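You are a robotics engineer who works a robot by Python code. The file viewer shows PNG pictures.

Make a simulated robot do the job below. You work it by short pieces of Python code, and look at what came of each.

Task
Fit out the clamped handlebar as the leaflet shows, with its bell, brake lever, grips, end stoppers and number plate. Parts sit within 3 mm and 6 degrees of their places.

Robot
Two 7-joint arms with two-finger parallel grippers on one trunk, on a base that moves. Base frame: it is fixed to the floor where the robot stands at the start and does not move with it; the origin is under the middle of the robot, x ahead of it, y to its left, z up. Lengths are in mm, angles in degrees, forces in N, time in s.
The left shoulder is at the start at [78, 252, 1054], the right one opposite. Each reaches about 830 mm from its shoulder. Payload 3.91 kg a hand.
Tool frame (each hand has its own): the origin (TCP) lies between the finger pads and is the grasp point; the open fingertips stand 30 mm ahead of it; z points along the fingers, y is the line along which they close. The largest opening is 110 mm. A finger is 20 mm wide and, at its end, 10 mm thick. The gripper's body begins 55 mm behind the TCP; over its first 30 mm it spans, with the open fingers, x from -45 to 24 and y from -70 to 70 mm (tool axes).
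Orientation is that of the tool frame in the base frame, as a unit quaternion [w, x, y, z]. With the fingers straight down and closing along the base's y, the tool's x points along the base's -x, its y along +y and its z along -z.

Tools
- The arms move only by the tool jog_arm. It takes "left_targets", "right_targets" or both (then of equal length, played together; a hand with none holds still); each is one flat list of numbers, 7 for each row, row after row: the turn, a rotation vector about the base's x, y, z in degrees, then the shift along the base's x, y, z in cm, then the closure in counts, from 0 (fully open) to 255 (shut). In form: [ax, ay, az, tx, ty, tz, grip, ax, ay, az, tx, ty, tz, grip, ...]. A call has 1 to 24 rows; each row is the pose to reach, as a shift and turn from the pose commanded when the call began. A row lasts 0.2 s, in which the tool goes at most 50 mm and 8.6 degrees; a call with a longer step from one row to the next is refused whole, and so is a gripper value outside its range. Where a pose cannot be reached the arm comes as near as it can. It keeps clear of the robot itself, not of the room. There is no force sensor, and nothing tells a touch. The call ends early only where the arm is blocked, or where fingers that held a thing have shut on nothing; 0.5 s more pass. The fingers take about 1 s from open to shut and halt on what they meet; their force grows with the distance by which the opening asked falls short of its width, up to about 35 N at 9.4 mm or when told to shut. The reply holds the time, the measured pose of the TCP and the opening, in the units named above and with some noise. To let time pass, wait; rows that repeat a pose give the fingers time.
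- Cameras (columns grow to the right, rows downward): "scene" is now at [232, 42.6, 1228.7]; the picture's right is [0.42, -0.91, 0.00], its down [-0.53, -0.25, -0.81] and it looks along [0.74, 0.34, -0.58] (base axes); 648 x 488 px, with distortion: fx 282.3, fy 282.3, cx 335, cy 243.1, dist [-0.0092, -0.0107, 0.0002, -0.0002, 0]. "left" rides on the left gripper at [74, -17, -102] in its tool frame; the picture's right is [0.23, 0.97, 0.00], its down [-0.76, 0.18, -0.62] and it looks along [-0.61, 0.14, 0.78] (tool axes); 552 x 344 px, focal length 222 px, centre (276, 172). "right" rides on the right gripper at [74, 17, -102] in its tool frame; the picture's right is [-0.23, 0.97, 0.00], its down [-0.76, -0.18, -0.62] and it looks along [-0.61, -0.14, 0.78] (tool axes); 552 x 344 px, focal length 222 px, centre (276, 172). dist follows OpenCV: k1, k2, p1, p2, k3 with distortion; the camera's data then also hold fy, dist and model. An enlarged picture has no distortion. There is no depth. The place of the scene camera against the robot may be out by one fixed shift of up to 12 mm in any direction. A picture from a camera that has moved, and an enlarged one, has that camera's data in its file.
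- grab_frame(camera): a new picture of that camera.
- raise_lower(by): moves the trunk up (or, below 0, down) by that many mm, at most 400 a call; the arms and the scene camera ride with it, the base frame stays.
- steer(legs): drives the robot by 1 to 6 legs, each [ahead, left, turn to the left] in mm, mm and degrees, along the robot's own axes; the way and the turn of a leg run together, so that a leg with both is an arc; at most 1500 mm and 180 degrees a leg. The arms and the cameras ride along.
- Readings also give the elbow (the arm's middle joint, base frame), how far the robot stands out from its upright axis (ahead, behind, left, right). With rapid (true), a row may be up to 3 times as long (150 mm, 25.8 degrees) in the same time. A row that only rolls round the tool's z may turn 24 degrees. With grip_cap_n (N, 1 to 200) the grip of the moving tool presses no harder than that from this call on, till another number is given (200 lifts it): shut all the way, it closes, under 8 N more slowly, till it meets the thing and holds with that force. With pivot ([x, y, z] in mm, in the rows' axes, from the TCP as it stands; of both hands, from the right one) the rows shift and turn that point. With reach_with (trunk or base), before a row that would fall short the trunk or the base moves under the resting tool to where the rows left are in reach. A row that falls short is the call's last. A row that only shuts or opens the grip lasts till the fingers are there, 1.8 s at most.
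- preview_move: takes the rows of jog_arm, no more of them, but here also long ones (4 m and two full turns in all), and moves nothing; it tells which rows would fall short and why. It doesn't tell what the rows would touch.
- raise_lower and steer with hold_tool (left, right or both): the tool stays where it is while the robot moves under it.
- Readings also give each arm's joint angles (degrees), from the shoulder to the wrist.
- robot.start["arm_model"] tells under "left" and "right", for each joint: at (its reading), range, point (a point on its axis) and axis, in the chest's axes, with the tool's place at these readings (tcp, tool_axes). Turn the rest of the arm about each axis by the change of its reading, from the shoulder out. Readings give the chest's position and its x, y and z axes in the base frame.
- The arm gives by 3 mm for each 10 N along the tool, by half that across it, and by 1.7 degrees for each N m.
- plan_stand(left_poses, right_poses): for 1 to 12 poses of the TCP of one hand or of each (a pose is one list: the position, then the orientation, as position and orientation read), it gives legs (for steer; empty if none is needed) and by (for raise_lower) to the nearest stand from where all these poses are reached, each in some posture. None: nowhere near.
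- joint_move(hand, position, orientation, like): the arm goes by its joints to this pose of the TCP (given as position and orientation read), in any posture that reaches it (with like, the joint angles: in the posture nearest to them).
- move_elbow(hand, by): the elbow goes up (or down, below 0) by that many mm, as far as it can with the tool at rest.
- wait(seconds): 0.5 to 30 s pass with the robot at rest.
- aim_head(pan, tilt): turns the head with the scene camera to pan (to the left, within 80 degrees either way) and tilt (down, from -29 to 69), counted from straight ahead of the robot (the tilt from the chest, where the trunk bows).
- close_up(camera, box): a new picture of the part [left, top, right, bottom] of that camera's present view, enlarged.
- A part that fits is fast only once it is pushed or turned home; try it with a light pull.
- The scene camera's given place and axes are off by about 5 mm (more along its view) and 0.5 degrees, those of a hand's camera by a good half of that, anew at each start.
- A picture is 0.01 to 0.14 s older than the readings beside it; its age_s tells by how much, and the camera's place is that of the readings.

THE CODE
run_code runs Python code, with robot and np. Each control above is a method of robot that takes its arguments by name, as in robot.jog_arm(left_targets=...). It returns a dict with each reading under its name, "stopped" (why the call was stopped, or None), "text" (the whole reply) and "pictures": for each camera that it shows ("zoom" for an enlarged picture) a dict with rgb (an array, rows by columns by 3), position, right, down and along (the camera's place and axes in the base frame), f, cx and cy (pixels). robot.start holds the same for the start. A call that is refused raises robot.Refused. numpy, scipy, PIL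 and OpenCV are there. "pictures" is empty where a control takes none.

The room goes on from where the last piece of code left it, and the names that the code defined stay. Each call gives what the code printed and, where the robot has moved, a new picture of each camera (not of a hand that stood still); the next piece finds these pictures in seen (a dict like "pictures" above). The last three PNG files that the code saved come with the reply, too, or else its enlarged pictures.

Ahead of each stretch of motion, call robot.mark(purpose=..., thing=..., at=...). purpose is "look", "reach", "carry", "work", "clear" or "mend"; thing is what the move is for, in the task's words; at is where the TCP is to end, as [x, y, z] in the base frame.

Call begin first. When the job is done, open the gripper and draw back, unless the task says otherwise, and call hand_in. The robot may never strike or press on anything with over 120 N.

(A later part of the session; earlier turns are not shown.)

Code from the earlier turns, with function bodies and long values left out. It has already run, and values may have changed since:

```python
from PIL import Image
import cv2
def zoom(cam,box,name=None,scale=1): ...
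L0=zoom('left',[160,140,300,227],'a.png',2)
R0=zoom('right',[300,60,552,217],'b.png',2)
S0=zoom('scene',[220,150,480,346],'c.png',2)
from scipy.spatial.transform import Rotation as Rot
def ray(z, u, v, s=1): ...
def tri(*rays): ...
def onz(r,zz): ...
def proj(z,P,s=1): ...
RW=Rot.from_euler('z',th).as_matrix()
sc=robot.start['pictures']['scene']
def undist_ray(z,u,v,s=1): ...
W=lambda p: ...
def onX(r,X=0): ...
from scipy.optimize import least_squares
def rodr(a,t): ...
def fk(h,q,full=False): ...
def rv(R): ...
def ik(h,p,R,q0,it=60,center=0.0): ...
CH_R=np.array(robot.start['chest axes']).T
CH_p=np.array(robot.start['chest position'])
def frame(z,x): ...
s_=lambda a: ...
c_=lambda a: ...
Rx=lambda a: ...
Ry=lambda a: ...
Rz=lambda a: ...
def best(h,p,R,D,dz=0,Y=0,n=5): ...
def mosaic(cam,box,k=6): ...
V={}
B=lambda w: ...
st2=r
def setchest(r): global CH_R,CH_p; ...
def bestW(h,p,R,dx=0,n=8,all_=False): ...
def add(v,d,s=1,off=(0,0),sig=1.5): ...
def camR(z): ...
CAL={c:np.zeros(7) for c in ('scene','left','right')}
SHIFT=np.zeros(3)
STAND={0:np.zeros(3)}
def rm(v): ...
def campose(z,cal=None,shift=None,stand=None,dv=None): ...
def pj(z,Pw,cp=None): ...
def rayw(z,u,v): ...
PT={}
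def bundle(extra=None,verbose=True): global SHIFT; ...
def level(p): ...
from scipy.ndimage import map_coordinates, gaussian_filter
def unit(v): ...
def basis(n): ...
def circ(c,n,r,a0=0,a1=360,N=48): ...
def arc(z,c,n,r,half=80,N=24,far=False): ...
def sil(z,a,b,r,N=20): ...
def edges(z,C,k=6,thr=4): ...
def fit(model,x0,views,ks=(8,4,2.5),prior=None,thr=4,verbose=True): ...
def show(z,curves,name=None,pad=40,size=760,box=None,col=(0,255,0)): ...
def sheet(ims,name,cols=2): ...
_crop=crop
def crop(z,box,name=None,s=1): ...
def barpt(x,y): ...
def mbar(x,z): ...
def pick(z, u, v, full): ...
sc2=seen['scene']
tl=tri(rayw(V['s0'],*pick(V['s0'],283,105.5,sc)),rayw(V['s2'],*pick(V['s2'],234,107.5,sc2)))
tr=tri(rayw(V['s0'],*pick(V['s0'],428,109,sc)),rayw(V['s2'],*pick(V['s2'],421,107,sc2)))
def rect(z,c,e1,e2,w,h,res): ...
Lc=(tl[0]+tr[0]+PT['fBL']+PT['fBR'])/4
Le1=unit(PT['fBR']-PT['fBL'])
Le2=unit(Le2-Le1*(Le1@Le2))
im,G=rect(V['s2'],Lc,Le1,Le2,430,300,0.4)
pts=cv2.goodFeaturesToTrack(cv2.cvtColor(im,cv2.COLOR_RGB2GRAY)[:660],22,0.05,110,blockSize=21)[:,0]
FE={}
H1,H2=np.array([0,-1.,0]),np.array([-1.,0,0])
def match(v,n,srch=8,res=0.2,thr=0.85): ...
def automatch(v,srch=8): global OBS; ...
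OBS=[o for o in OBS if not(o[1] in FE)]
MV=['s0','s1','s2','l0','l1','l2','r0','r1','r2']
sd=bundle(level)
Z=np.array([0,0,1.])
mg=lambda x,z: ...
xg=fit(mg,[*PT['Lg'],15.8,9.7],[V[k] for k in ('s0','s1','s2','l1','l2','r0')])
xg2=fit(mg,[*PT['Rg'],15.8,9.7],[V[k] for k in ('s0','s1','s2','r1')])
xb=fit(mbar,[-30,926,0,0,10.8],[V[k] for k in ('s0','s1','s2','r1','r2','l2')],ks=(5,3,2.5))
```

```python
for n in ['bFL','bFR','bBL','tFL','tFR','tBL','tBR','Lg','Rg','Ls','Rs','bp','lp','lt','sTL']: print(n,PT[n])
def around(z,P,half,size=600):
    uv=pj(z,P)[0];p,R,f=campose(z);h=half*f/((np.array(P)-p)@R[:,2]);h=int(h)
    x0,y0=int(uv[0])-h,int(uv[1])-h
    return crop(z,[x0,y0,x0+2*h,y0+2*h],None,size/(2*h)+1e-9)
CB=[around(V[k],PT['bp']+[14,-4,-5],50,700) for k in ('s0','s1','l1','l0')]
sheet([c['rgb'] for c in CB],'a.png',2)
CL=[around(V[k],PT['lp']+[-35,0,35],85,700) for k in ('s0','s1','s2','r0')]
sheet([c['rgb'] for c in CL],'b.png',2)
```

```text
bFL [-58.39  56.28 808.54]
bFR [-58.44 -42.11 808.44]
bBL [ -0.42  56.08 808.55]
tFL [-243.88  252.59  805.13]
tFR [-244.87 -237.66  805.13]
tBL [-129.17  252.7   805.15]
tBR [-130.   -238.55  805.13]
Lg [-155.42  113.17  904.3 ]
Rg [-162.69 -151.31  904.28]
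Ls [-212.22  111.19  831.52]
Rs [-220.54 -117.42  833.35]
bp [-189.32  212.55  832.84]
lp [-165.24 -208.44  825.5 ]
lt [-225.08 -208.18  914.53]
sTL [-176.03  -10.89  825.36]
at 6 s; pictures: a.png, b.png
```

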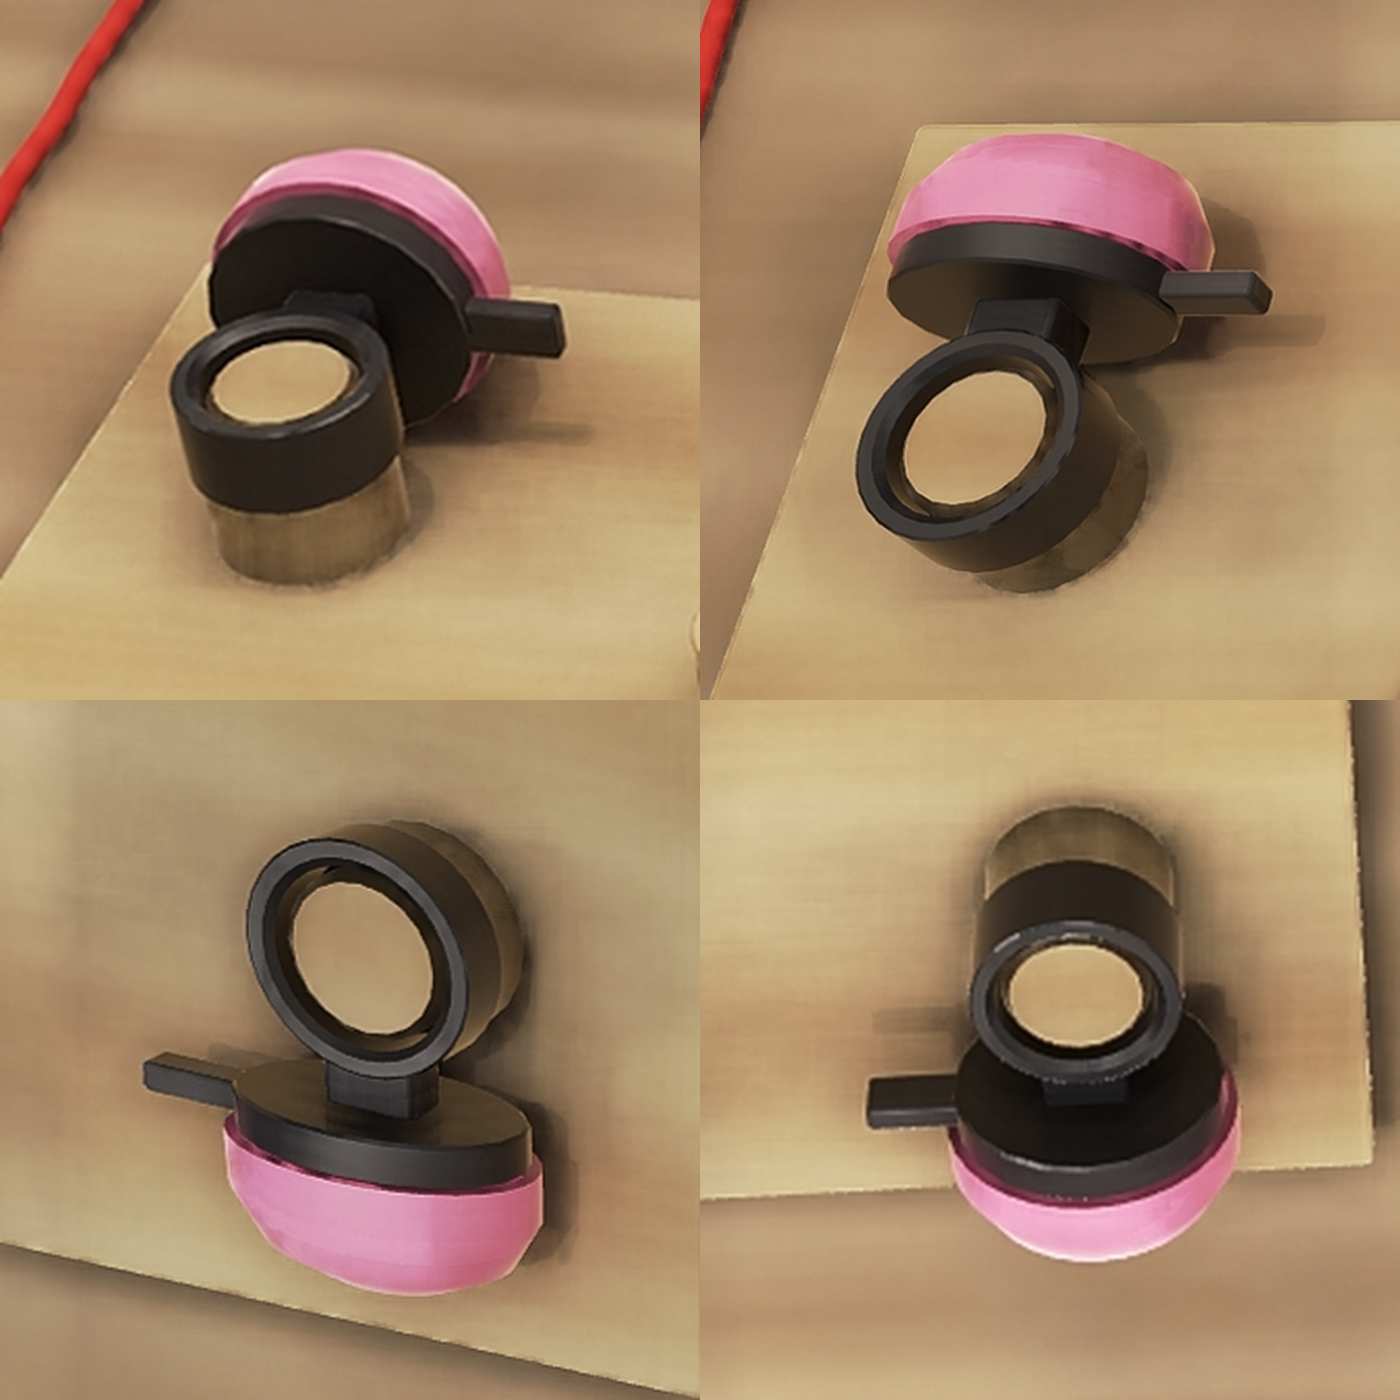

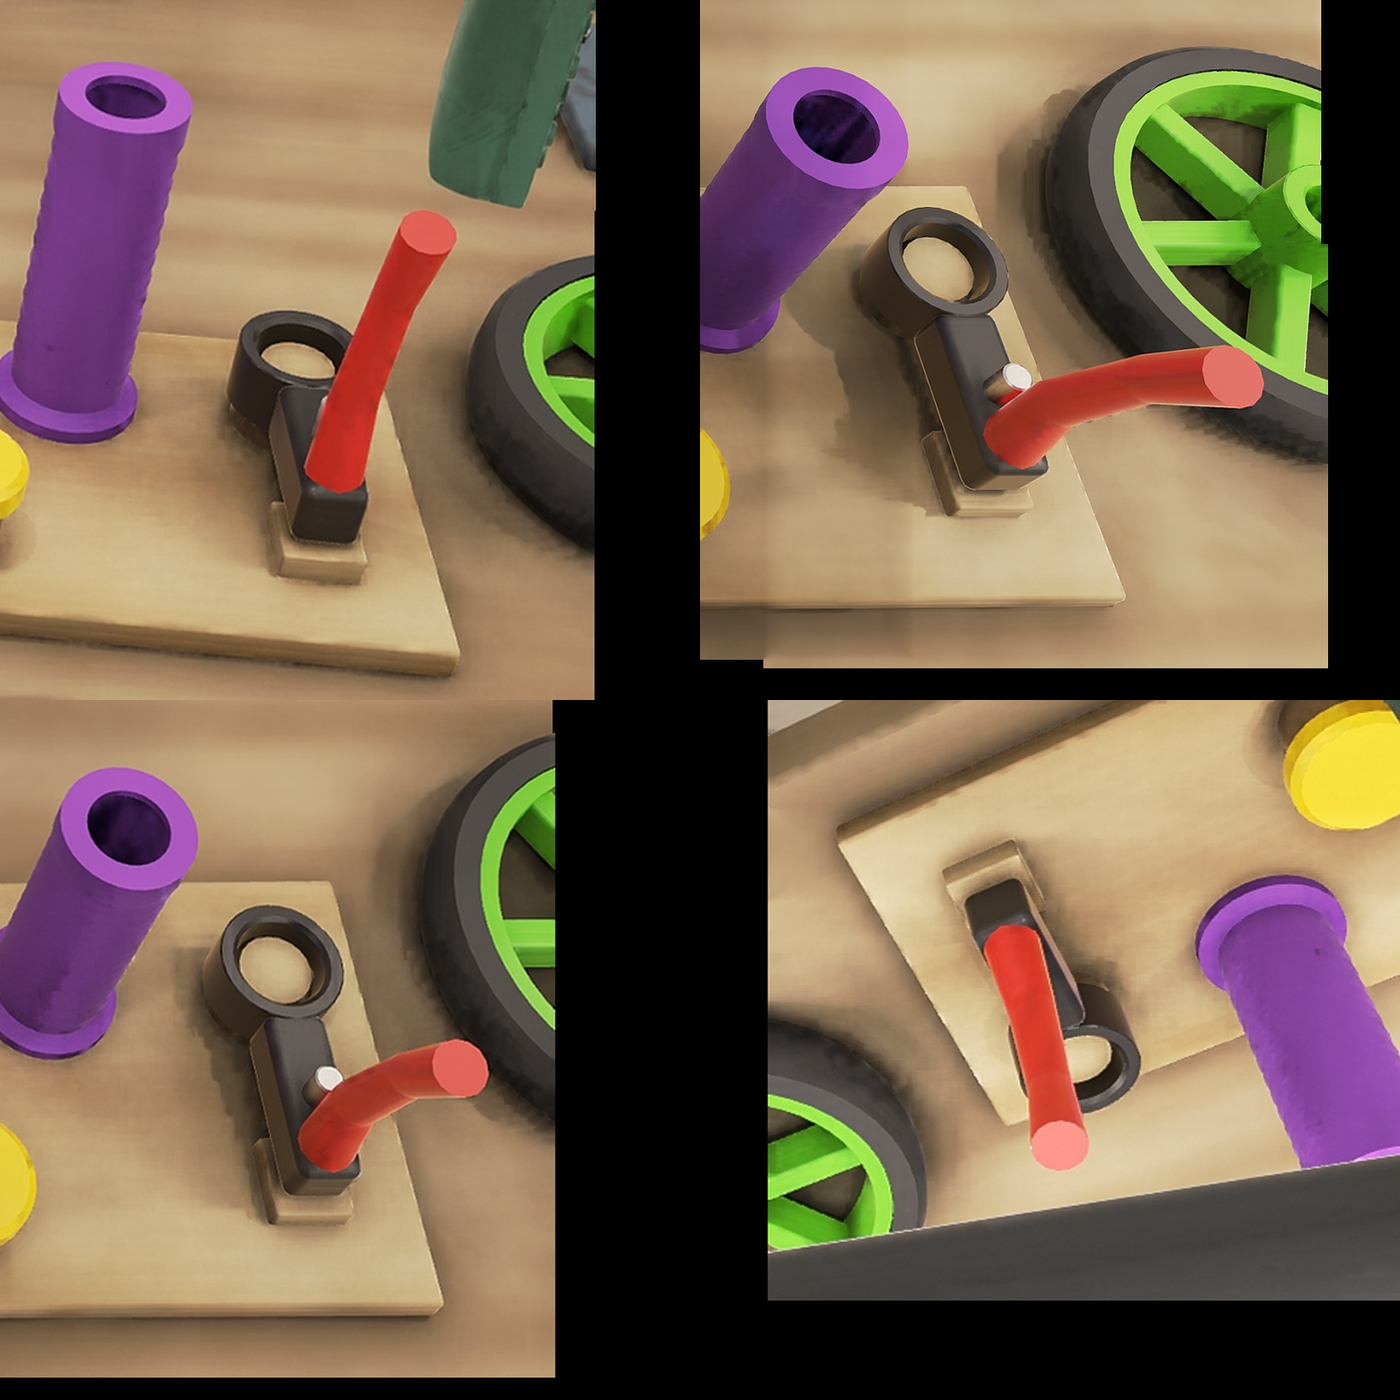

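```python
X_=np.array([1.,0,0]);Y_=np.array([0,1.,0])
def onp(r,c,n): o,d=r;return o+d*((np.array(c)-o)@n)/(d@n)
print('bell ring top',tri(rayw(CB[0],279,377),rayw(CB[1],968-700,436),rayw(CB[2],358,958-700)))
print('lever ring top',tri(rayw(CL[0],297,349),rayw(CL[1],947-700,262),rayw(CL[2],281,962-700)))
vb=[V[k] for k in ('s0','s1','s2','l1','l2')]
mr=lambda x,z:[circ(x[:3],Z,x[3]-0.3),arc(z,x[:3]-Z*x[4],Z,x[3],70)]+sil(z,x[:3]-Z*2,x[:3]-Z*12,x[3],6)
xr=fit(mr,[-189.3,212.5,835,15.5,14],vb,ks=(6,3,2))
def mdisc(x,z):
    n=Rz(x[0])@X_;c=xr[:3]-Z*xr[4]/2
    e=np.cross(n,Z)
    t=np.radians(np.linspace(-70,50,20));U=np.outer(np.cos(t),Z)+np.outer(np.sin(t),e)
    return [c+n*x[1]+x[2]*U,c+n*x[3]+x[4]*U]
xd=fit(mdisc,[0,21,20,27,21.5],vb,ks=(6,3,2),thr=2)
sheet([show(z,mr(xr,z)+mdisc(xd,z),size=600) for z in vb[:4]],'a.png',2)
print('thumb tip top',tri(rayw(CB[0],557,306),rayw(CB[1],1253-700,284),rayw(CB[2],144,1075-700)))
print('dome apex',onp(rayw(CB[2],385,1295-700),[0,0,828],Z))
vl=[V[k] for k in ('s0','s1','s2','r1')]
ml=lambda x,z:[circ(x[:3],Z,x[3]-0.3,-130,130),circ(x[:3],Z,x[5])]+[arc(z,x[:3]-Z*x[4],Z,x[3],85)[:8]]
xl=fit(ml,[-165,-208.4,830,16.5,18,13],vl,ks=(6,3,2),prior=[10,10,10,3,3,3])
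yl=xl[1]
for nm,uv in dict(rodbase_front=(338,491),rod_tip=(428,233),blk_bot_front=(327,541),blk_top_front=(333,497)).items(): print(nm,tri(rayw(CL[0],*uv),rayw(CL[1],*{'rodbase_front':(1021-700,468),'rod_tip':(1233-700,377),'blk_bot_front':(1002-700,489),'blk_top_front':(1022-700,473)}[nm])))
for nm,uv in dict(pin=(1017,376),k1=(1062,402),k2=(1140,376)).items(): print(nm,onp(rayw(CL[1],uv[0]-700,uv[1]),[0,yl,0],Y_))
for uv in [(937,318),(990,316),(997,473),(1048,470)]: print(onp(rayw(CL[1],uv[0]-700,uv[1]),xl[:3],Z))
sheet([show(z,ml(xl,z),size=400) for z in vl[:4]],'b.png',4)
Fp=np.array([PT[n] for n in FE if n[0]=='f']);c0=Fp.mean(0);nn=np.linalg.svd(Fp-c0)[2][2];print('plane res',np.abs((Fp-c0)@nn).max(),nn)
Le1=unit(np.cross(nn,Z));Le1*=-np.sign(Le1[1]);Le2=np.cross(nn,Le1);Le2*=-np.sign(Le2[2]);Lc=Lc-nn*((Lc-c0)@nn)
im,G=rect(V['s1'],Lc+Le1*103+Le2*80,Le1,Le2,210,70,0.13);Image.fromarray(im).save('c.png')
```

```text
bell ring top (array([-189.56,  212.7 ,  834.08]), array([0.25, 0.28, 0.22]))
lever ring top (array([-165.69, -207.53,  832.72]), array([0.52, 0.29, 0.3 ]))
fit [-189.25  212.66  835.05   14.78   13.77] n,med [(65, 0.38), (73, 0.28), (79, 0.46), (79, 0.43), (70, 0.64)]
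fit [ 0.3  19.88 19.02 25.55 20.69] n,med [(40, 0.27), (36, 0.46), (39, 0.24), (39, 0.71), (40, 0.78)]
thumb tip top (array([-166.69,  180.75,  831.74]), array([0.52, 0.39, 0.34]))
dome apex [-142.11  211.31  828.  ]
fit [-164.8  -208.39  832.52   15.93   23.12   12.48] n,med [(68, 0.36), (91, 0.4), (94, 0.52), (51, 0.89)]
rodbase_front (array([-219.72, -208.15,  832.  ]), array([0.32, 0.32]))
rod_tip (array([-225.2 , -208.62,  914.41]), array([0.11, 0.11]))
blk_bot_front (array([-221.01, -209.25,  817.07]), array([0.42, 0.42]))
blk_top_front (array([-221.  , -207.47,  831.53]), array([0.34, 0.34]))
pin [-200.73 -208.39  843.65]
k1 [-211.69 -208.39  857.36]
k2 [-215.93 -208.39  887.88]
[-181.33 -199.81  832.52]
[-180.91 -214.1   832.52]
[-221.11 -201.05  832.52]
[-220.5  -214.02  832.52]
plane res 0.5159290961619141 [-0.87  0.    0.5 ]
at 6 s; pictures: a.png, b.png, c.png
```

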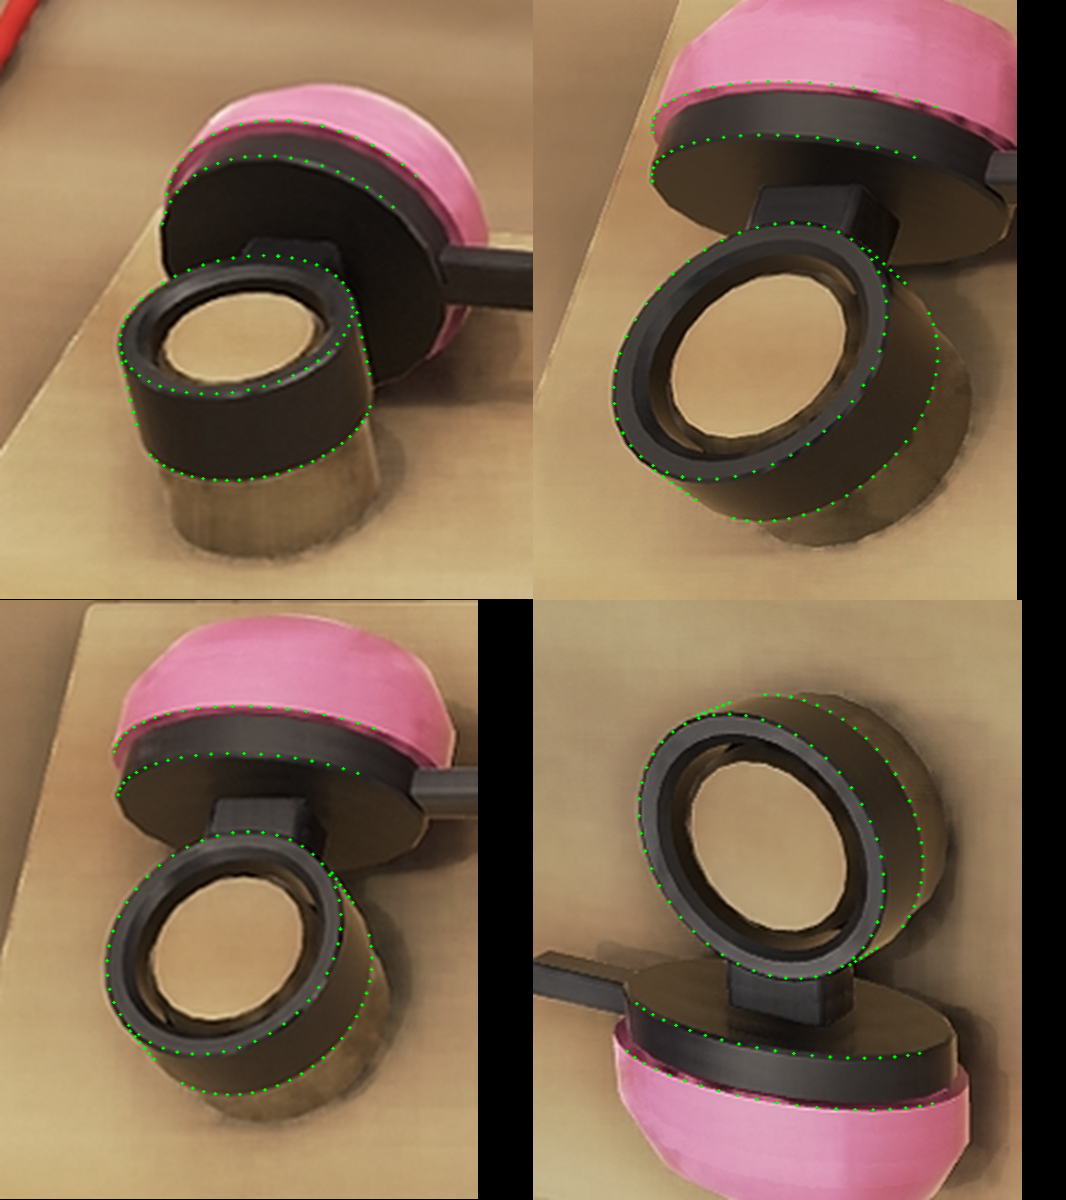

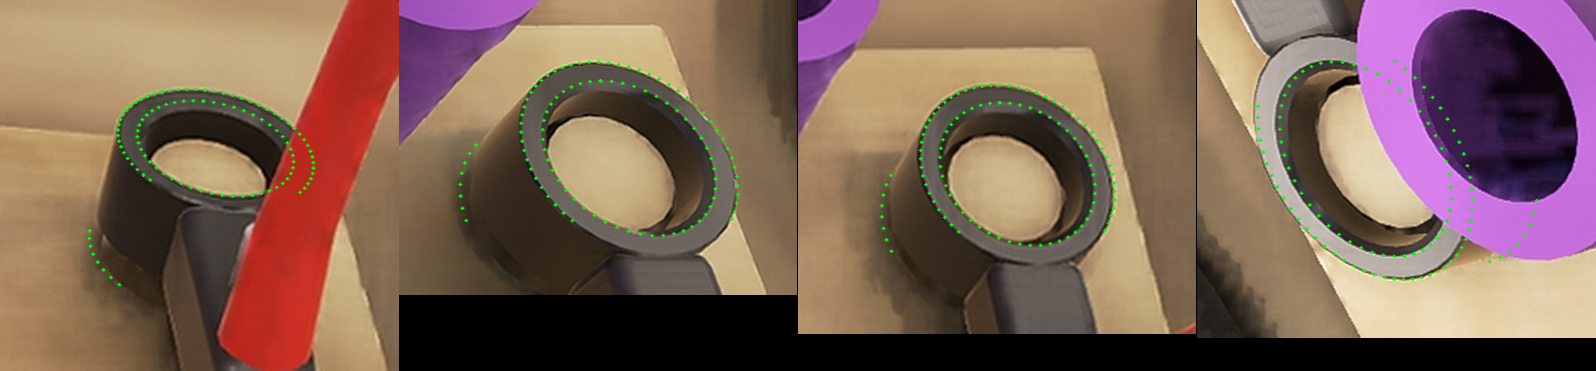

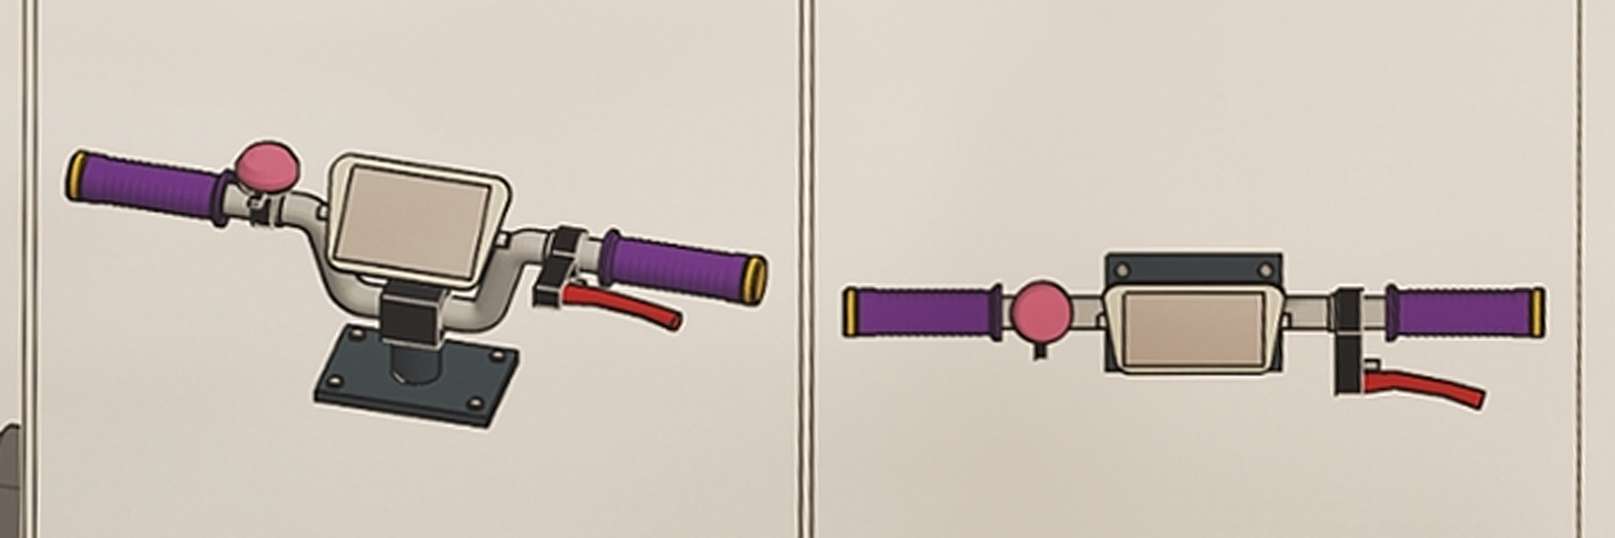

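```python
im,G=rect(V['s1'],Lc+Le1*52+Le2*82,Le1,Le2,100,46,0.0625);im2,G=rect(V['s1'],Lc+Le1*153+Le2*88,Le1,Le2,100,30,0.0625);Image.fromarray(np.vstack([im,im2])).save('a.png')
im,G=rect(V['s2'],Lc+Le1*(-49)+Le2*88,Le1,Le2,100,90,0.125);im2,G=rect(V['s1'],Lc+Le1*52+Le2*(-40),Le1,Le2,100,90,0.125);Image.fromarray(np.hstack([im,im2])).save('b.png')
ims=[rect(V[k],[-200,-20,825.4],H1,H2,160,110,0.2)[0] for k in ('s0','s1','s2','l2')];sheet(ims,'c.png',2)
```

```text
at 6 s; pictures: a.png, b.png, c.png
```

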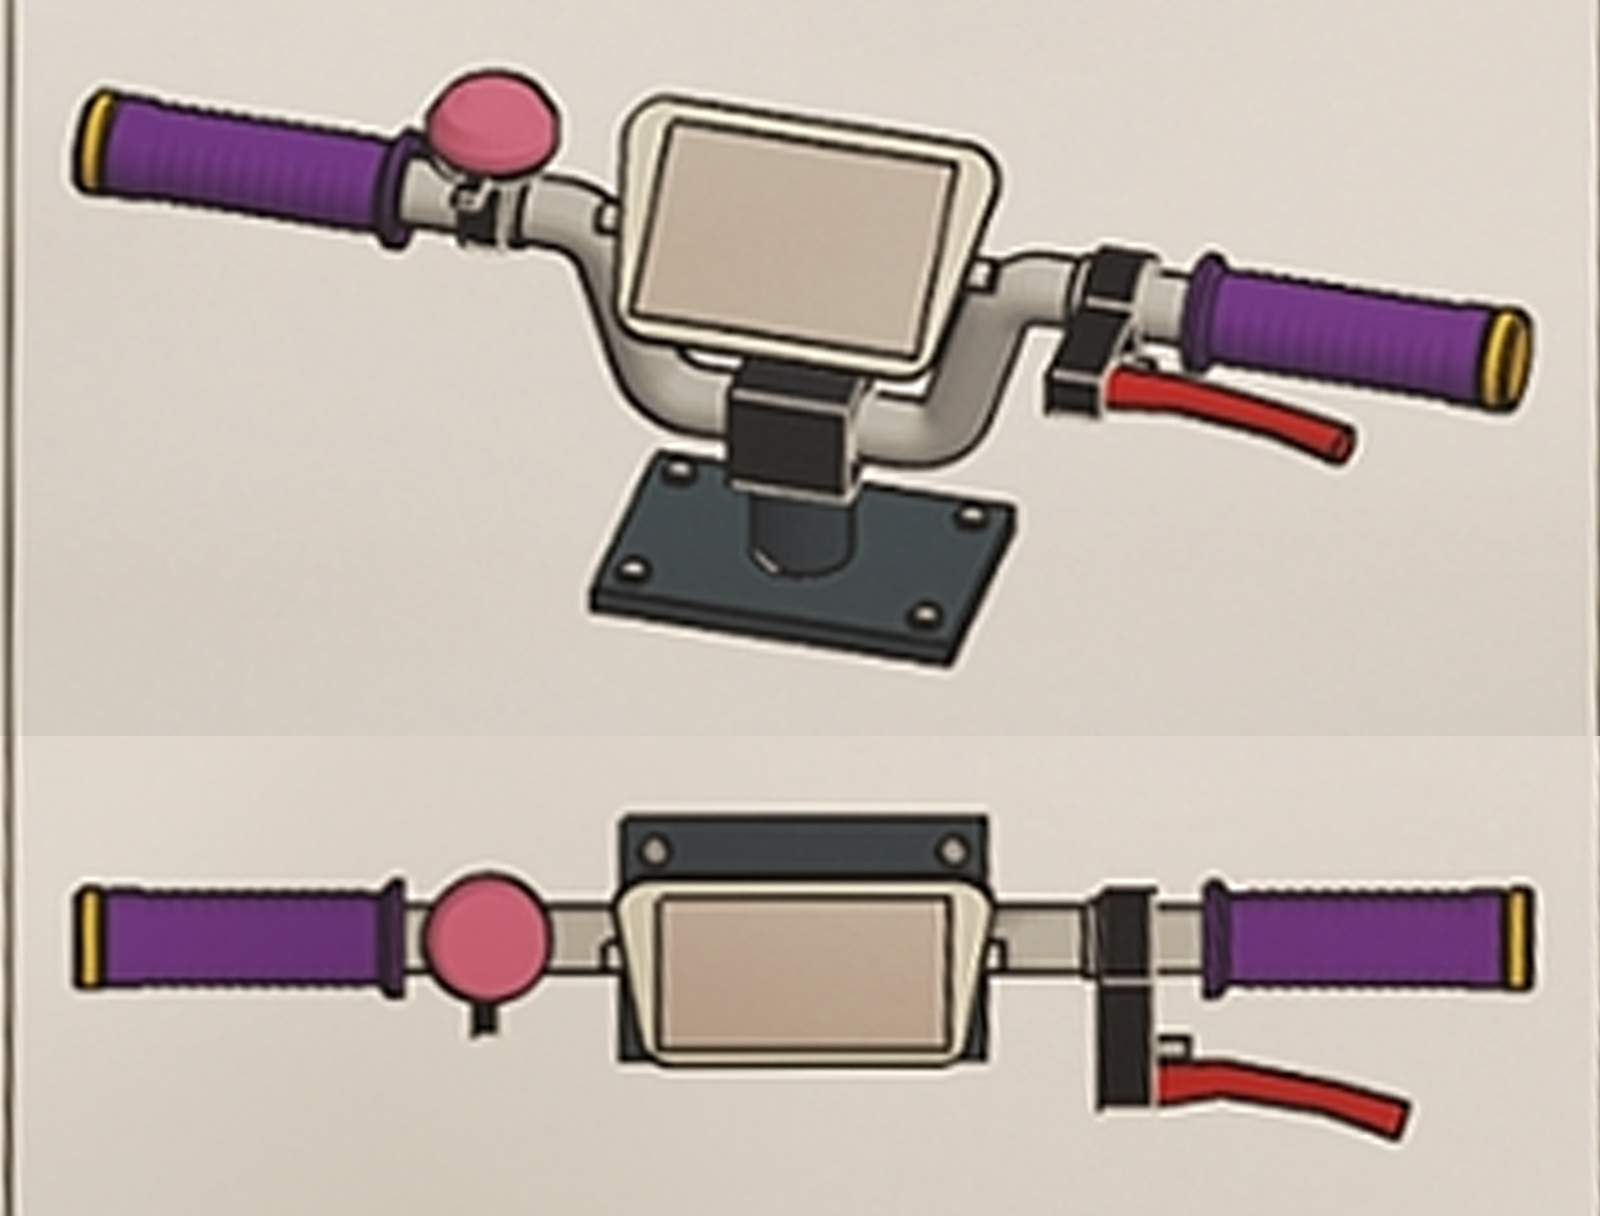

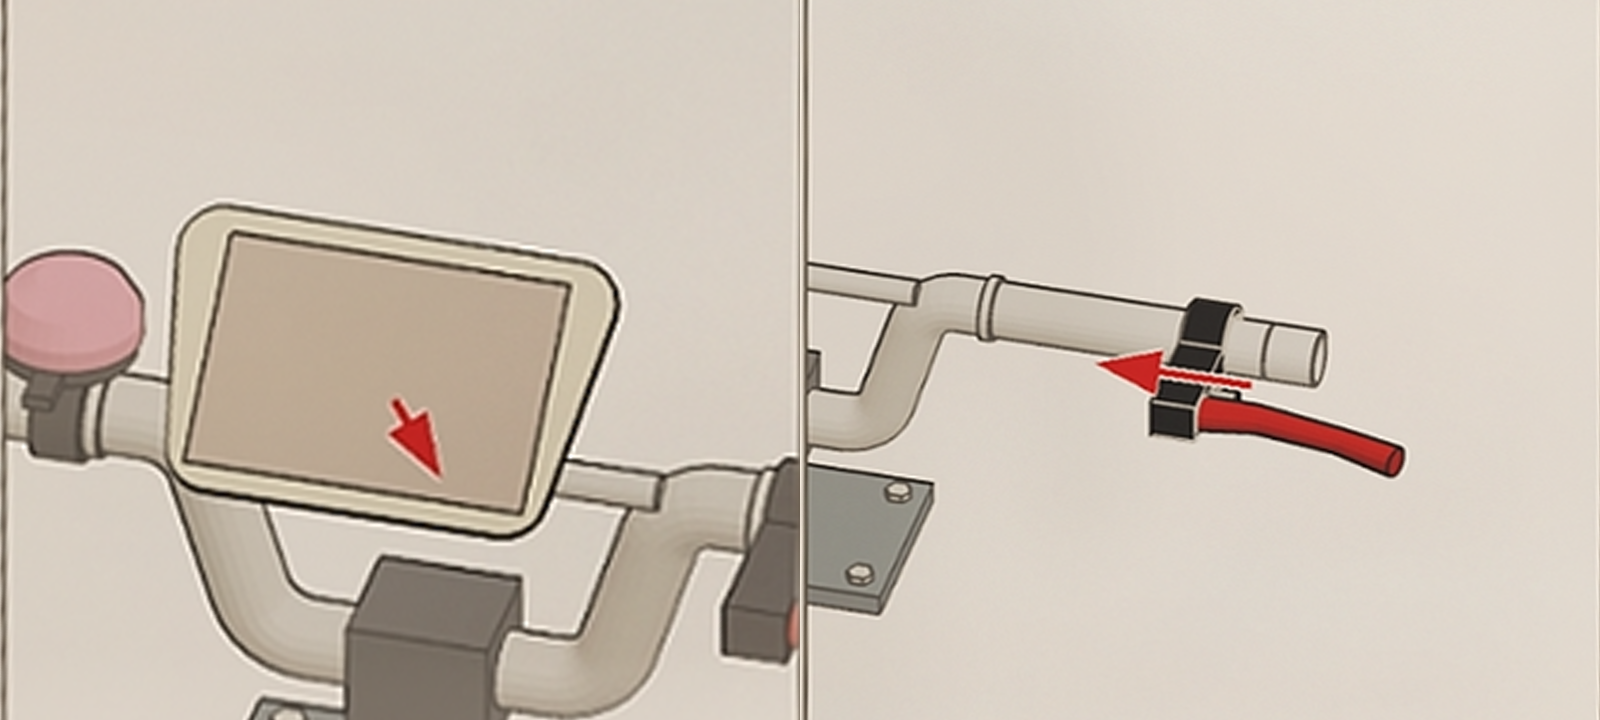

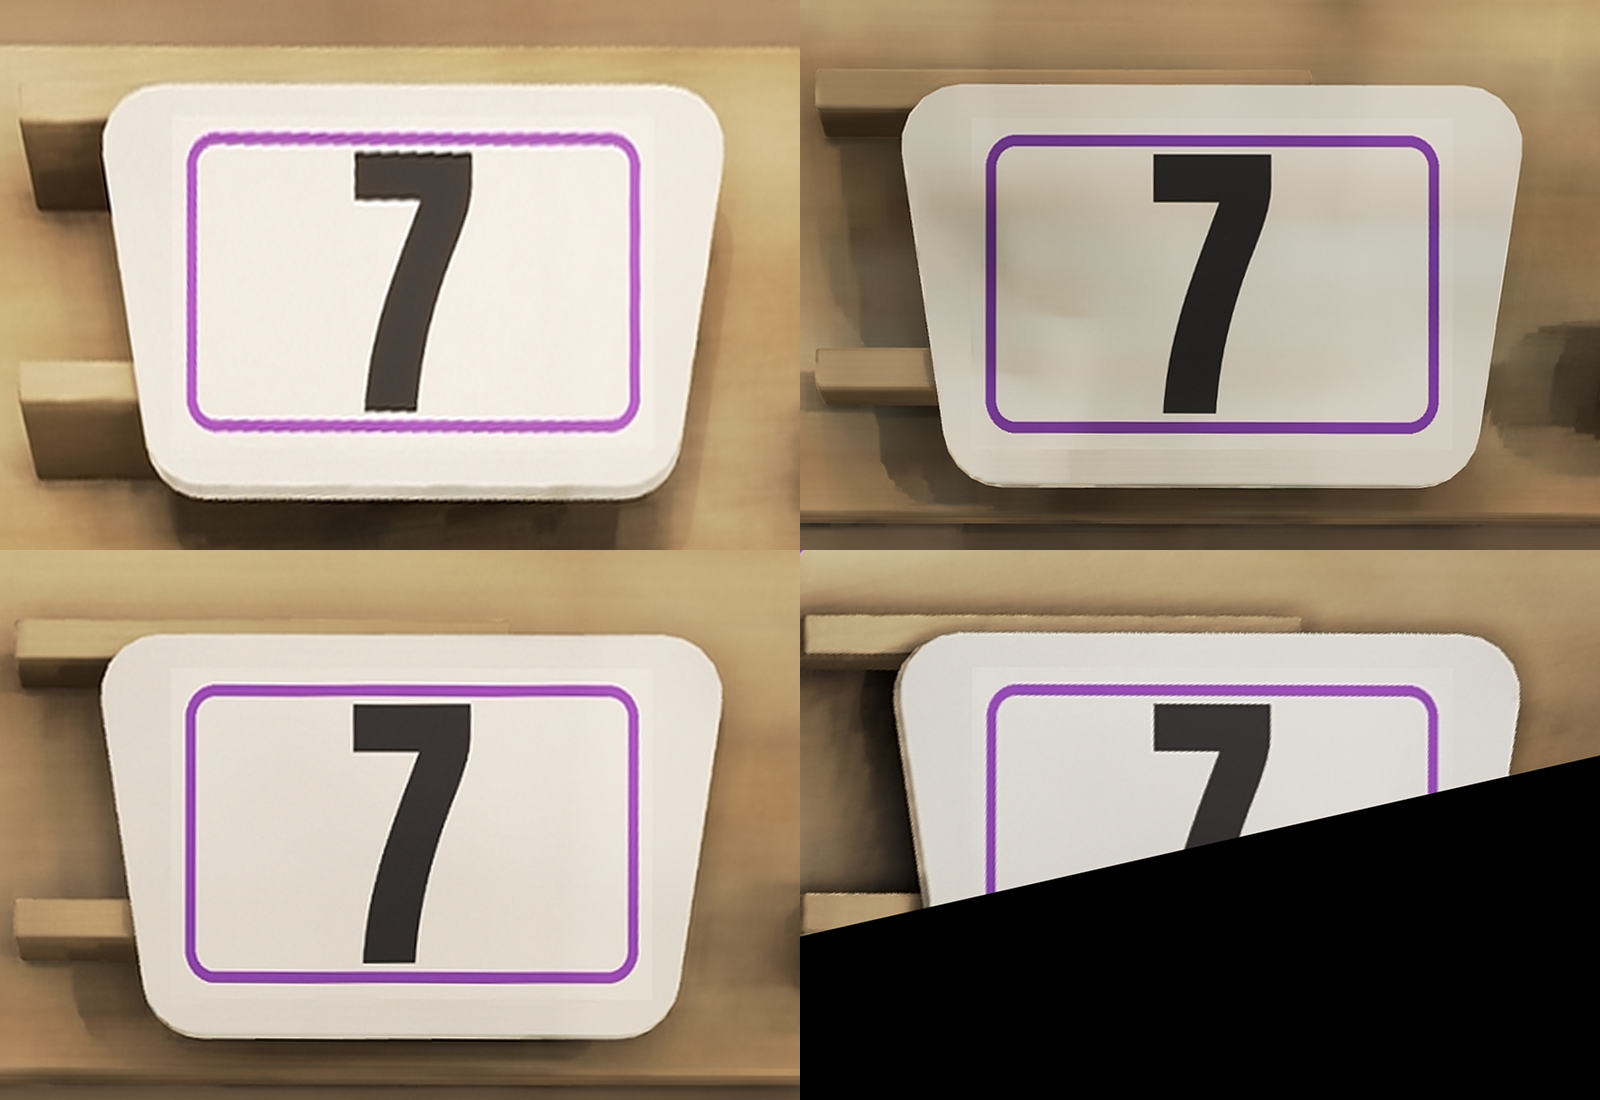

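```python
def mend(x,z):
    out=[]
    for y,rr in ((x[0],10.9),(x[1],10.9),(x[2],12.6),(x[3],12.6)):
        out.append(arc(z,barpt(xb,y),Y_,rr,55,14))
    return out
vv=[V[k] for k in ('s0','s1','s2','r1','r2')]
xe=fit(mend,[236,-222,104,-90],vv,ks=(6,3,2))
sheet([show(z,[mend(xe,z)[i]],size=300,pad=30) for z in vv[:4] for i in range(4)],'a.png',4)
mbr=lambda x,z:sil(z,[x[0],60,x[1]],[x[0],-46,x[1]],x[2])
xbr=fit(mbr,[xb[0]-5.8,xb[1]+5.8,5],vv,ks=(5,3,2))
def pose(r,h):
    q=r[h+'_orientation'];return W(r[h+'_position']),RW.T@Rot.from_quat([q[1],q[2],q[3],q[0]]).as_matrix()
CMD={h:[*pose(st2,h),0.] for h in ('left','right')}
cnt=lambda mm:float(np.clip(255*(1-mm/110),0,255))
def path(h,wps,v=38,w=7.2,smooth=0.12,ease=True,nmin=2):
    """wps: list of (p,R,grip counts); rounded corners, eased; returns list of poses"""
    K=[tuple(CMD[h])]+[(np.array(p,float),R,g) for p,R,g in wps]
    d=[max(np.linalg.norm(b[0]-a[0])/v,np.degrees(np.linalg.norm(rv(b[1]@a[1].T)))/w,1e-3) for a,b in zip(K,K[1:])]
    T=np.r_[0,np.cumsum(d)];M=400;ts=np.linspace(0,T[-1],M);D=[]
    for t in ts:
        i=min(np.searchsorted(T,t,'right')-1,len(d)-1);f=(t-T[i])/d[i];a,b=K[i],K[i+1]
        q=Rot.from_matrix(rm(f*rv(b[1]@a[1].T))@a[1]).as_quat()
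        if D and q@D[-1][3:7]<0:q=-q
        D.append(np.r_[a[0]+f*(b[0]-a[0]),q,a[2]+f*(b[2]-a[2])])
    D=np.array(D)
    if smooth and len(wps)>1:
        k=int(M*smooth/2);E=np.vstack([2*D[0]-D[k:0:-1],D,2*D[-1]-D[-2:-k-2:-1]]);ker=np.hanning(2*k+1);ker/=ker.sum()
        D=np.stack([np.convolve(E[:,j],ker,'valid') for j in range(8)],1)
    if ease:
        N=nmin
        while True:
            sp=np.minimum(1,np.minimum(np.arange(N)+1,N-np.arange(N))/2.5)
            if sp.sum()>=T[-1]-1e-6:break
            N+=1
    else: N=max(nmin,int(np.ceil(T[-1]-1e-6)));sp=np.ones(N)
    u=np.cumsum(sp)/sp.sum()*(M-1)
    S=np.stack([np.interp(u,np.arange(M),D[:,j]) for j in range(8)],1)
    return [(s[:3],Rot.from_quat(s[3:7]).as_matrix(),float(np.clip(s[7],0,255))) for s in S]
def rows(h,ps):
    p0,R0,_=CMD[h];out=[]
    for p,R,g in ps: out+=[*np.degrees(RW@Rot.from_matrix(R@R0.T).as_rotvec()),*(RW@(p-p0)/10),round(g)]
    return [float(a) for a in out]
def preview(**pp):
    r=robot.preview_move(**{h+'_targets':rows(h,ps) for h,ps in pp.items()});print('preview:',r['text']);return r
LAST=st2
def run(left=None,right=None,**kw):
    global LAST
    pp={h:ps for h,ps in (('left',left),('right',right)) if ps is not None}
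    r=robot.jog_arm(**{h+'_targets':rows(h,ps) for h,ps in pp.items()},**kw);LAST=r;setchest(r)
    for h,ps in pp.items():
        CMD[h]=list(ps[-1]);p,R=pose(r,h)
        print(h,'t',r['t'],'at',p,'err',p-CMD[h][0],np.degrees(rv(R@CMD[h][1].T)),'open',r[h+'_opening'],'q',r[h+'_joint angles'],'elbow',W(r[h+'_elbow']).round())
    if r['stopped']: print('STOPPED',r['stopped'],'\n',r['text'])
    return r
def boxpts(x0,x1,y0,y1,z0,z1,st=6):
    g=np.stack(np.meshgrid(*[np.linspace(a,b,max(2,int(np.ceil((b-a)/st))+1)) for a,b in ((x0,x1),(y0,y1),(z0,z1))],indexing='ij'),-1)
    m=np.ones(g.shape[:3],bool);m[1:-1,1:-1,1:-1]=False;return g[m]
def handpts(h,op):
    sy=-1 if h=='left' else 1;o=op/2
    fing=np.vstack([boxpts(-10,10,o,o+10,5,30,3),boxpts(-10,10,-o-10,-o,5,30,3),boxpts(-14,14,o,o+15,-55,5,4),boxpts(-14,14,-o-15,-o,-55,5,4)])
    al=unit([-0.61,-0.14*sy,0.78]);ri=unit([-0.23*sy,0.97,0]);dn=np.cross(al,ri)
    cam=boxpts(-20,20,-18,18,-45,4)@np.stack([ri,dn,al])+[74,17*sy,-102]
    wr=np.vstack([circ([0,0,z],Z,50,N=30) for z in range(-240,-110,10)])
    return dict(fing=fing,body=np.vstack([boxpts(-45,24,-70,70,-85,-55),boxpts(-48,32,-70,70,-115,-85)]),cam=cam,wrist=wr)
def dcyl(Pn,a,b,r):
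    a=np.array(a,float);b=np.array(b,float);L=np.linalg.norm(b-a);n=(b-a)/L;t=(Pn-a)@n;rad=np.linalg.norm(Pn-a-np.outer(t,n),axis=1)-r;ax=np.maximum(-t,t-L)
    return np.where((rad<0)&(ax<0),np.maximum(rad,ax),np.hypot(np.maximum(rad,0),np.maximum(ax,0)))
print('wheel',onp(rayw(V['s2'],*pick(V['s2'],492,307,sc2)),[0,0,825],Z),'post top',tri(rayw(V['s1'],1508/.6,950+40/.6),rayw(V['s2'],*pick(V['s2'],496,221,sc2))))
OB=dict(bar=(barpt(xb,xe[0]),barpt(xb,xe[1]),11.1),Lgrip=([*xg[:2],805],xg[:3],16),Rgrip=([*xg2[:2],805],xg2[:3],16),
  Lstop=([*PT['Ls'][:2],805],PT['Ls'],17),Rstop=([*PT['Rs'][:2],805],PT['Rs'],17),rod=([-212,-208.4,832],[-225,-208.4,915],8),
  stem=([xb[0],7,805],[xb[0],7,885],28),table=([0,0,700],[0,0,805],2000),wall=([0,700,1000],[0,800,1000],2000))
def clear(h,ps,extra=None,skip=(),lim=30):
    res={}
    for i,(p,R,g) in enumerate(ps):
        Hn=handpts(h,110*(1-g/255) if g<250 else HOLD.get(h,0))
        if extra is not None: Hn['held']=extra
        for hn,pts in Hn.items():
            Pn=pts@R.T+p
            for on,ob in OB.items():
                if on in skip: continue
                d=dcyl(Pn,*ob).min()
                if d<res.get((hn,on),(lim,))[0]: res[(hn,on)]=(round(float(d),1),i)
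    print('rows',len(ps),'near:',res)
HOLD={}
a=36
Rbell=frame([-s_(a),0,-c_(a)],[-1,0,0]);bellc=xr[:3]-[0,0,6.9]
pbell=bellc+[8.5,0,23.7]
ps=path('left',[(pbell+[-5,0,55],Rbell,cnt(60))])
clear('left',ps);preview(left=ps)
Mb=np.array([[0,1,0],[0,0,1],[1,0,0]],float)
preview(left=[ps[4],ps[8],ps[-1],(pbell,Rbell,100),(pbell+[0,0,50],Rbell,100),(barpt(xb,265)+Mb@(pbell-bellc),Mb@Rbell,100),(barpt(xb,111)+Mb@(pbell-bellc),Mb@Rbell,100)]);
```

```text
fit [ 234.79 -221.05  104.03  -90.08] n,med [(56, 0.48), (50, 0.47), (55, 0.98), (48, 0.99), (56, 0.39)]
fit [-34.44 928.29   4.93] n,med [(23, 0.78), (38, 0.71), (32, 1.15), (38, 0.28), (40, 0.23)]
wheel [-151.09 -322.53  825.  ] post top (array([  31.78, -361.22,  896.55]), array([3.48, 3.48]))
rows 14 near: {}
preview: every row is in reach
preview: left hand would fall short: row 4, 5, 6, 7 (row 4: joint 1, 2 at its end (1 is at the shoulder); short by 52.0 mm and 0.0 degrees; another posture of the arm reaches the last pose; with reach_with the robot looks for a place from which the rows are in reach)
at 6 s; pictures: scene, a.png
```

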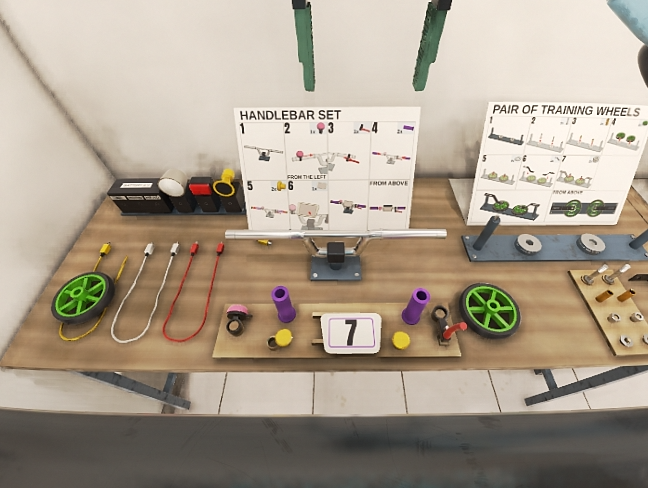

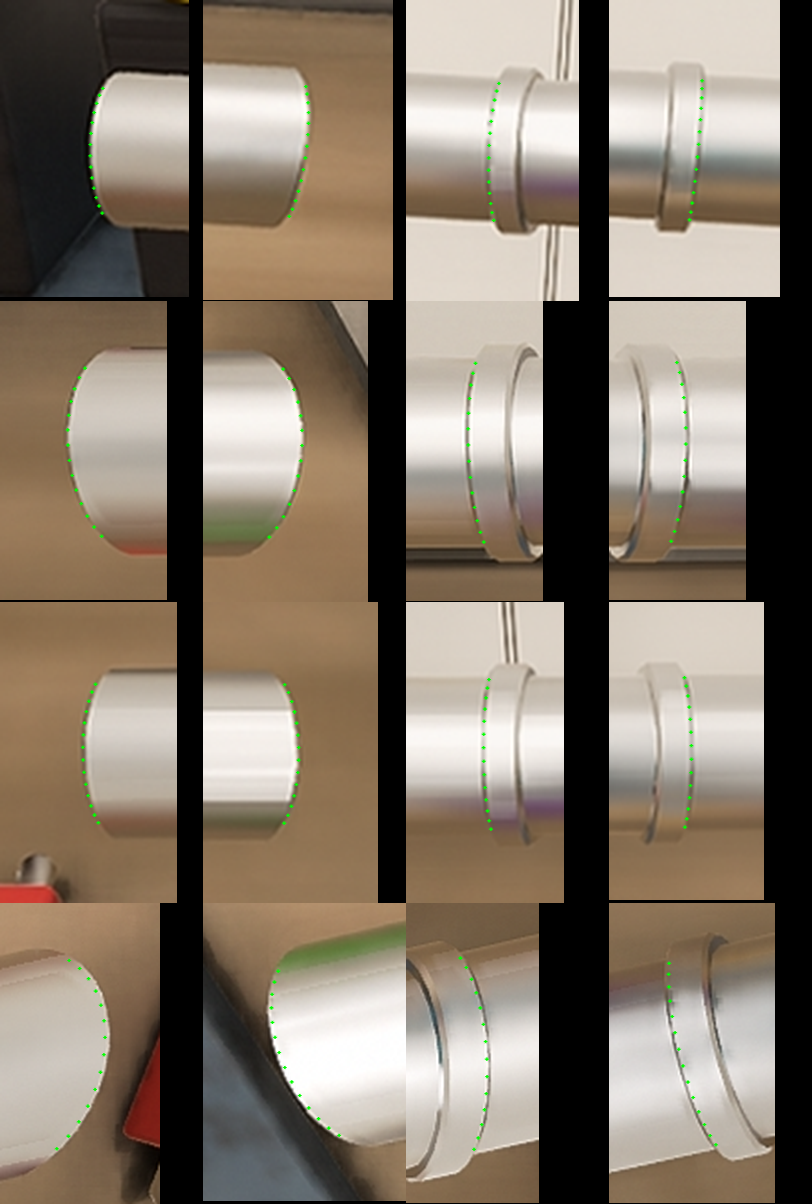

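```python
def toC(p,R): return CH_R.T@(B(p)-CH_p),CH_R.T@RW@R
def fkW(h,q):
    p,R,pts,_=fk(h,q,True);return W(CH_R@p+CH_p),RW.T@CH_R@R,np.array([W(CH_R@a+CH_p) for a in pts])
def track(h,q,keys,n=10):
    p0,R0,_=fkW(h,q)
    for nm,p,R in keys:
        mn=99;er=0
        for f in np.linspace(0,1,n+1)[1:]:
            q,ep,e2,mg=ik(h,*toC(p0+f*(np.array(p)-p0),rm(f*rv(R@R0.T))@R0),q,25,12);mn=min(mn,mg);er=max(er,ep)
        print(nm,q.round(),'min margin',round(mn),'err',round(er,1),'elbow',fkW(h,q)[2][3].round());p0,R0=np.array(p),R
    return q
ppre=pbell+[-10,0,85]
qA,ep,er,mg=ik('left',*toC(ppre,Rbell),[89,45,-100,91,107,-86,51],60,10);print(qA,ep,er,mg)
q0=np.array(st2['left_joint angles'])
ps=[]
for f in np.linspace(0,1,11):
    p,R,pts=fkW('left',q0+f*(qA-q0));print(p.round(),R[:,2],pts[3].round());ps.append((p,R,0))
clear('left',ps)
Rd=frame([0,0,-1],[-1,0,0])
for tl_ in (0,20):
    Rg=frame([s_(tl_),0,-c_(tl_)],[-1,0,0])
    track('left',qA,[('pick',pbell,Rbell),('up',pbell+[0,0,50],Rbell),('start',barpt(xb,265)+Mb@(pbell-bellc),Mb@Rbell),('home',barpt(xb,111)+Mb@(pbell-bellc),Mb@Rbell),('out',[-60,230,1020],Mb@Rbell),('pre',[-155,113,980],Rg),('grip',[-155,113,895],Rg),('up',[-155,113,950],Rg),('gstart',[-28,335,922],Rx(-90)@Rg),('ghome',[-28,225,922],Rx(-90)@Rg),('out',[-28,300,922],Rx(-90)@Rg),('stop',[-212,111,853],Rd),('sstart',[-28,295,922],Rx(-90)@Rd)])
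```

```text
[ 102.28   41.54 -107.52  100.81  114.08  -90.18   55.87] 0.005753849757436049 0.0015150515863641288 24.821285890590133
[-220.  387. 1318.] [-0. -0. -1.] [-496.  507. 1439.]
[-227.  438. 1281.] [-0.   -0.14 -0.99] [-516.  540. 1393.]
[-229.  466. 1229.] [-0.02 -0.29 -0.96] [-523.  565. 1342.]
[-224.  470. 1172.] [-0.06 -0.41 -0.91] [-515.  581. 1291.]
[-213.  451. 1115.] [-0.13 -0.51 -0.85] [-494.  587. 1242.]
[-200.  412. 1066.] [-0.22 -0.57 -0.8 ] [-460.  583. 1202.]
[-189.  362. 1026.] [-0.33 -0.57 -0.76] [-419.  571. 1173.]
[-184.  309.  996.] [-0.44 -0.51 -0.74] [-372.  550. 1158.]
[-184.  262.  972.] [-0.53 -0.39 -0.75] [-325.  522. 1157.]
[-189.  228.  952.] [-0.59 -0.21 -0.78] [-281.  489. 1170.]
[-191.  213.  937.] [-0.59 -0.   -0.81] [-245.  452. 1195.]
rows 11 near: {}
pick [  92.   37. -107.   90.  107.  -86.   50.] min margin 26 err 0.0 elbow [-240.  430. 1142.]
up [  98.   39. -108.   95.  111.  -89.   53.] min margin 26 err 0.0 elbow [-240.  441. 1174.]
start [ 69.  53. -62.  73. 125. -71. -87.] min margin 30 err 0.0 elbow [-326.  502. 1099.]
home [ 66.  40. -58.  84. 108. -62. -67.] min margin 41 err 0.0 elbow [-293.  446. 1058.]
out [ 67.  56. -50.  94. 117. -70. -65.] min margin 45 err 0.0 elbow [-338.  514. 1105.]
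pre [104.  34. -97. 117.  85. -83.  84.] min margin 22 err 0.0 elbow [-219.  413. 1207.]
grip [  96.   32. -103.  112.   75.  -77.   83.] min margin 28 err 0.0 elbow [-220.  404. 1164.]
up [ 104.   33. -102.  116.   82.  -79.   84.] min margin 28 err 0.0 elbow [-217.  409. 1204.]
gstart [  60.   35.  -32.   33.  134. -104.  -18.] min margin 11 err 0.0 elbow [-300.  430. 1034.]
ghome [ 49.  30. -25.  57. 128. -88.  -8.] min margin 13 err 0.0 elbow [-330.  407.  988.]
out [ 54.  34. -26.  44. 131. -98. -13.] min margin 17 err 0.0 elbow [-316.  426. 1014.]
stop [ 77.  34. -91. 119.  60. -86.  86.] min margin 25 err 0.0 elbow [-257.  414. 1077.]
sstart [ 54.  34. -29.  45. 134. -97. -14.] min margin 18 err 0.0 elbow [-317.  429. 1015.]
pick [  92.   37. -107.   90.  107.  -86.   50.] min margin 26 err 0.0 elbow [-240.  430. 1142.]
up [  98.   39. -108.   95.  111.  -89.   53.] min margin 26 err 0.0 elbow [-240.  441. 1174.]
start [ 69.  53. -62.  73. 125. -71. -87.] min margin 30 err 0.0 elbow [-326.  502. 1099.]
home [ 66.  40. -58.  84. 108. -62. -67.] min margin 41 err 0.0 elbow [-293.  446. 1058.]
out [ 67.  56. -50.  94. 117. -70. -65.] min margin 45 err 0.0 elbow [-338.  514. 1105.]
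pre [ 98.  35. -94. 129.  59. -89.  95.] min margin 12 err 0.0 elbow [-226.  421. 1179.]
grip [  92.   34. -104.  123.   48.  -81.   97.] min margin 15 err 0.0 elbow [-229.  413. 1145.]
up [ 102.   34. -104.  128.   57.  -82.   99.] min margin 16 err 0.0 elbow [-222.  415. 1191.]
gstart [ 37.  38. -11.  63. 131. -78.  -7.] min margin 16 err 0.0 elbow [-389.  453.  983.]
ghome [ 32.  27.  -9.  78. 118. -68.   1.] min margin 37 err 0.0 elbow [-401.  402.  944.]
out [ 34.  32.  -5.  69. 122. -77.  -2.] min margin 38 err 0.0 elbow [-395.  426.  960.]
stop [ 74.  34. -88. 119.  59. -88.  85.] min margin 24 err 0.0 elbow [-264.  414. 1067.]
sstart [ 54.  34. -29.  45. 133. -97. -14.] min margin 18 err 0.0 elbow [-317.  429. 1015.]
at 6 s; pictures: none, as the robot has not moved
```

```python
def raw(z,cam,stand=1):
    o=dict(z,cam=cam,stand=stand)
    if 'dist' in z:
        K=np.array([[z['f'],0,z['cx']],[0,z.get('fy',z['f']),z['cy']],[0,0,1]]);o['rgb']=cv2.undistort(z['rgb'],K,np.array(z['dist'],float));o.pop('dist')
    return o
ra=[raw(robot.start['pictures']['scene'],'scene',0),raw(robot.start['pictures']['left'],'left',0),raw(robot.grab_frame(camera='left')['pictures']['left'],'left')]
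ims=[]
for z in ra:
    im,G=rect(z,[-300,650,0],H1,H2,400,1000,1.0)
    for y in (650,700,750): cv2.line(im,(int(200-(y-650)),0),(int(200-(y-650)),999),(0,255,0),1)
    ims.append(im)
im,G=rect(ra[2],[-300,650,799],H1,H2,400,1000,1.0)
for y in (650,700,750): cv2.line(im,(int(200-(y-650)),0),(int(200-(y-650)),999),(0,255,0),1)
sheet(ims+[im],'a.png',4)
```

```text
at 6 s; pictures: a.png
```

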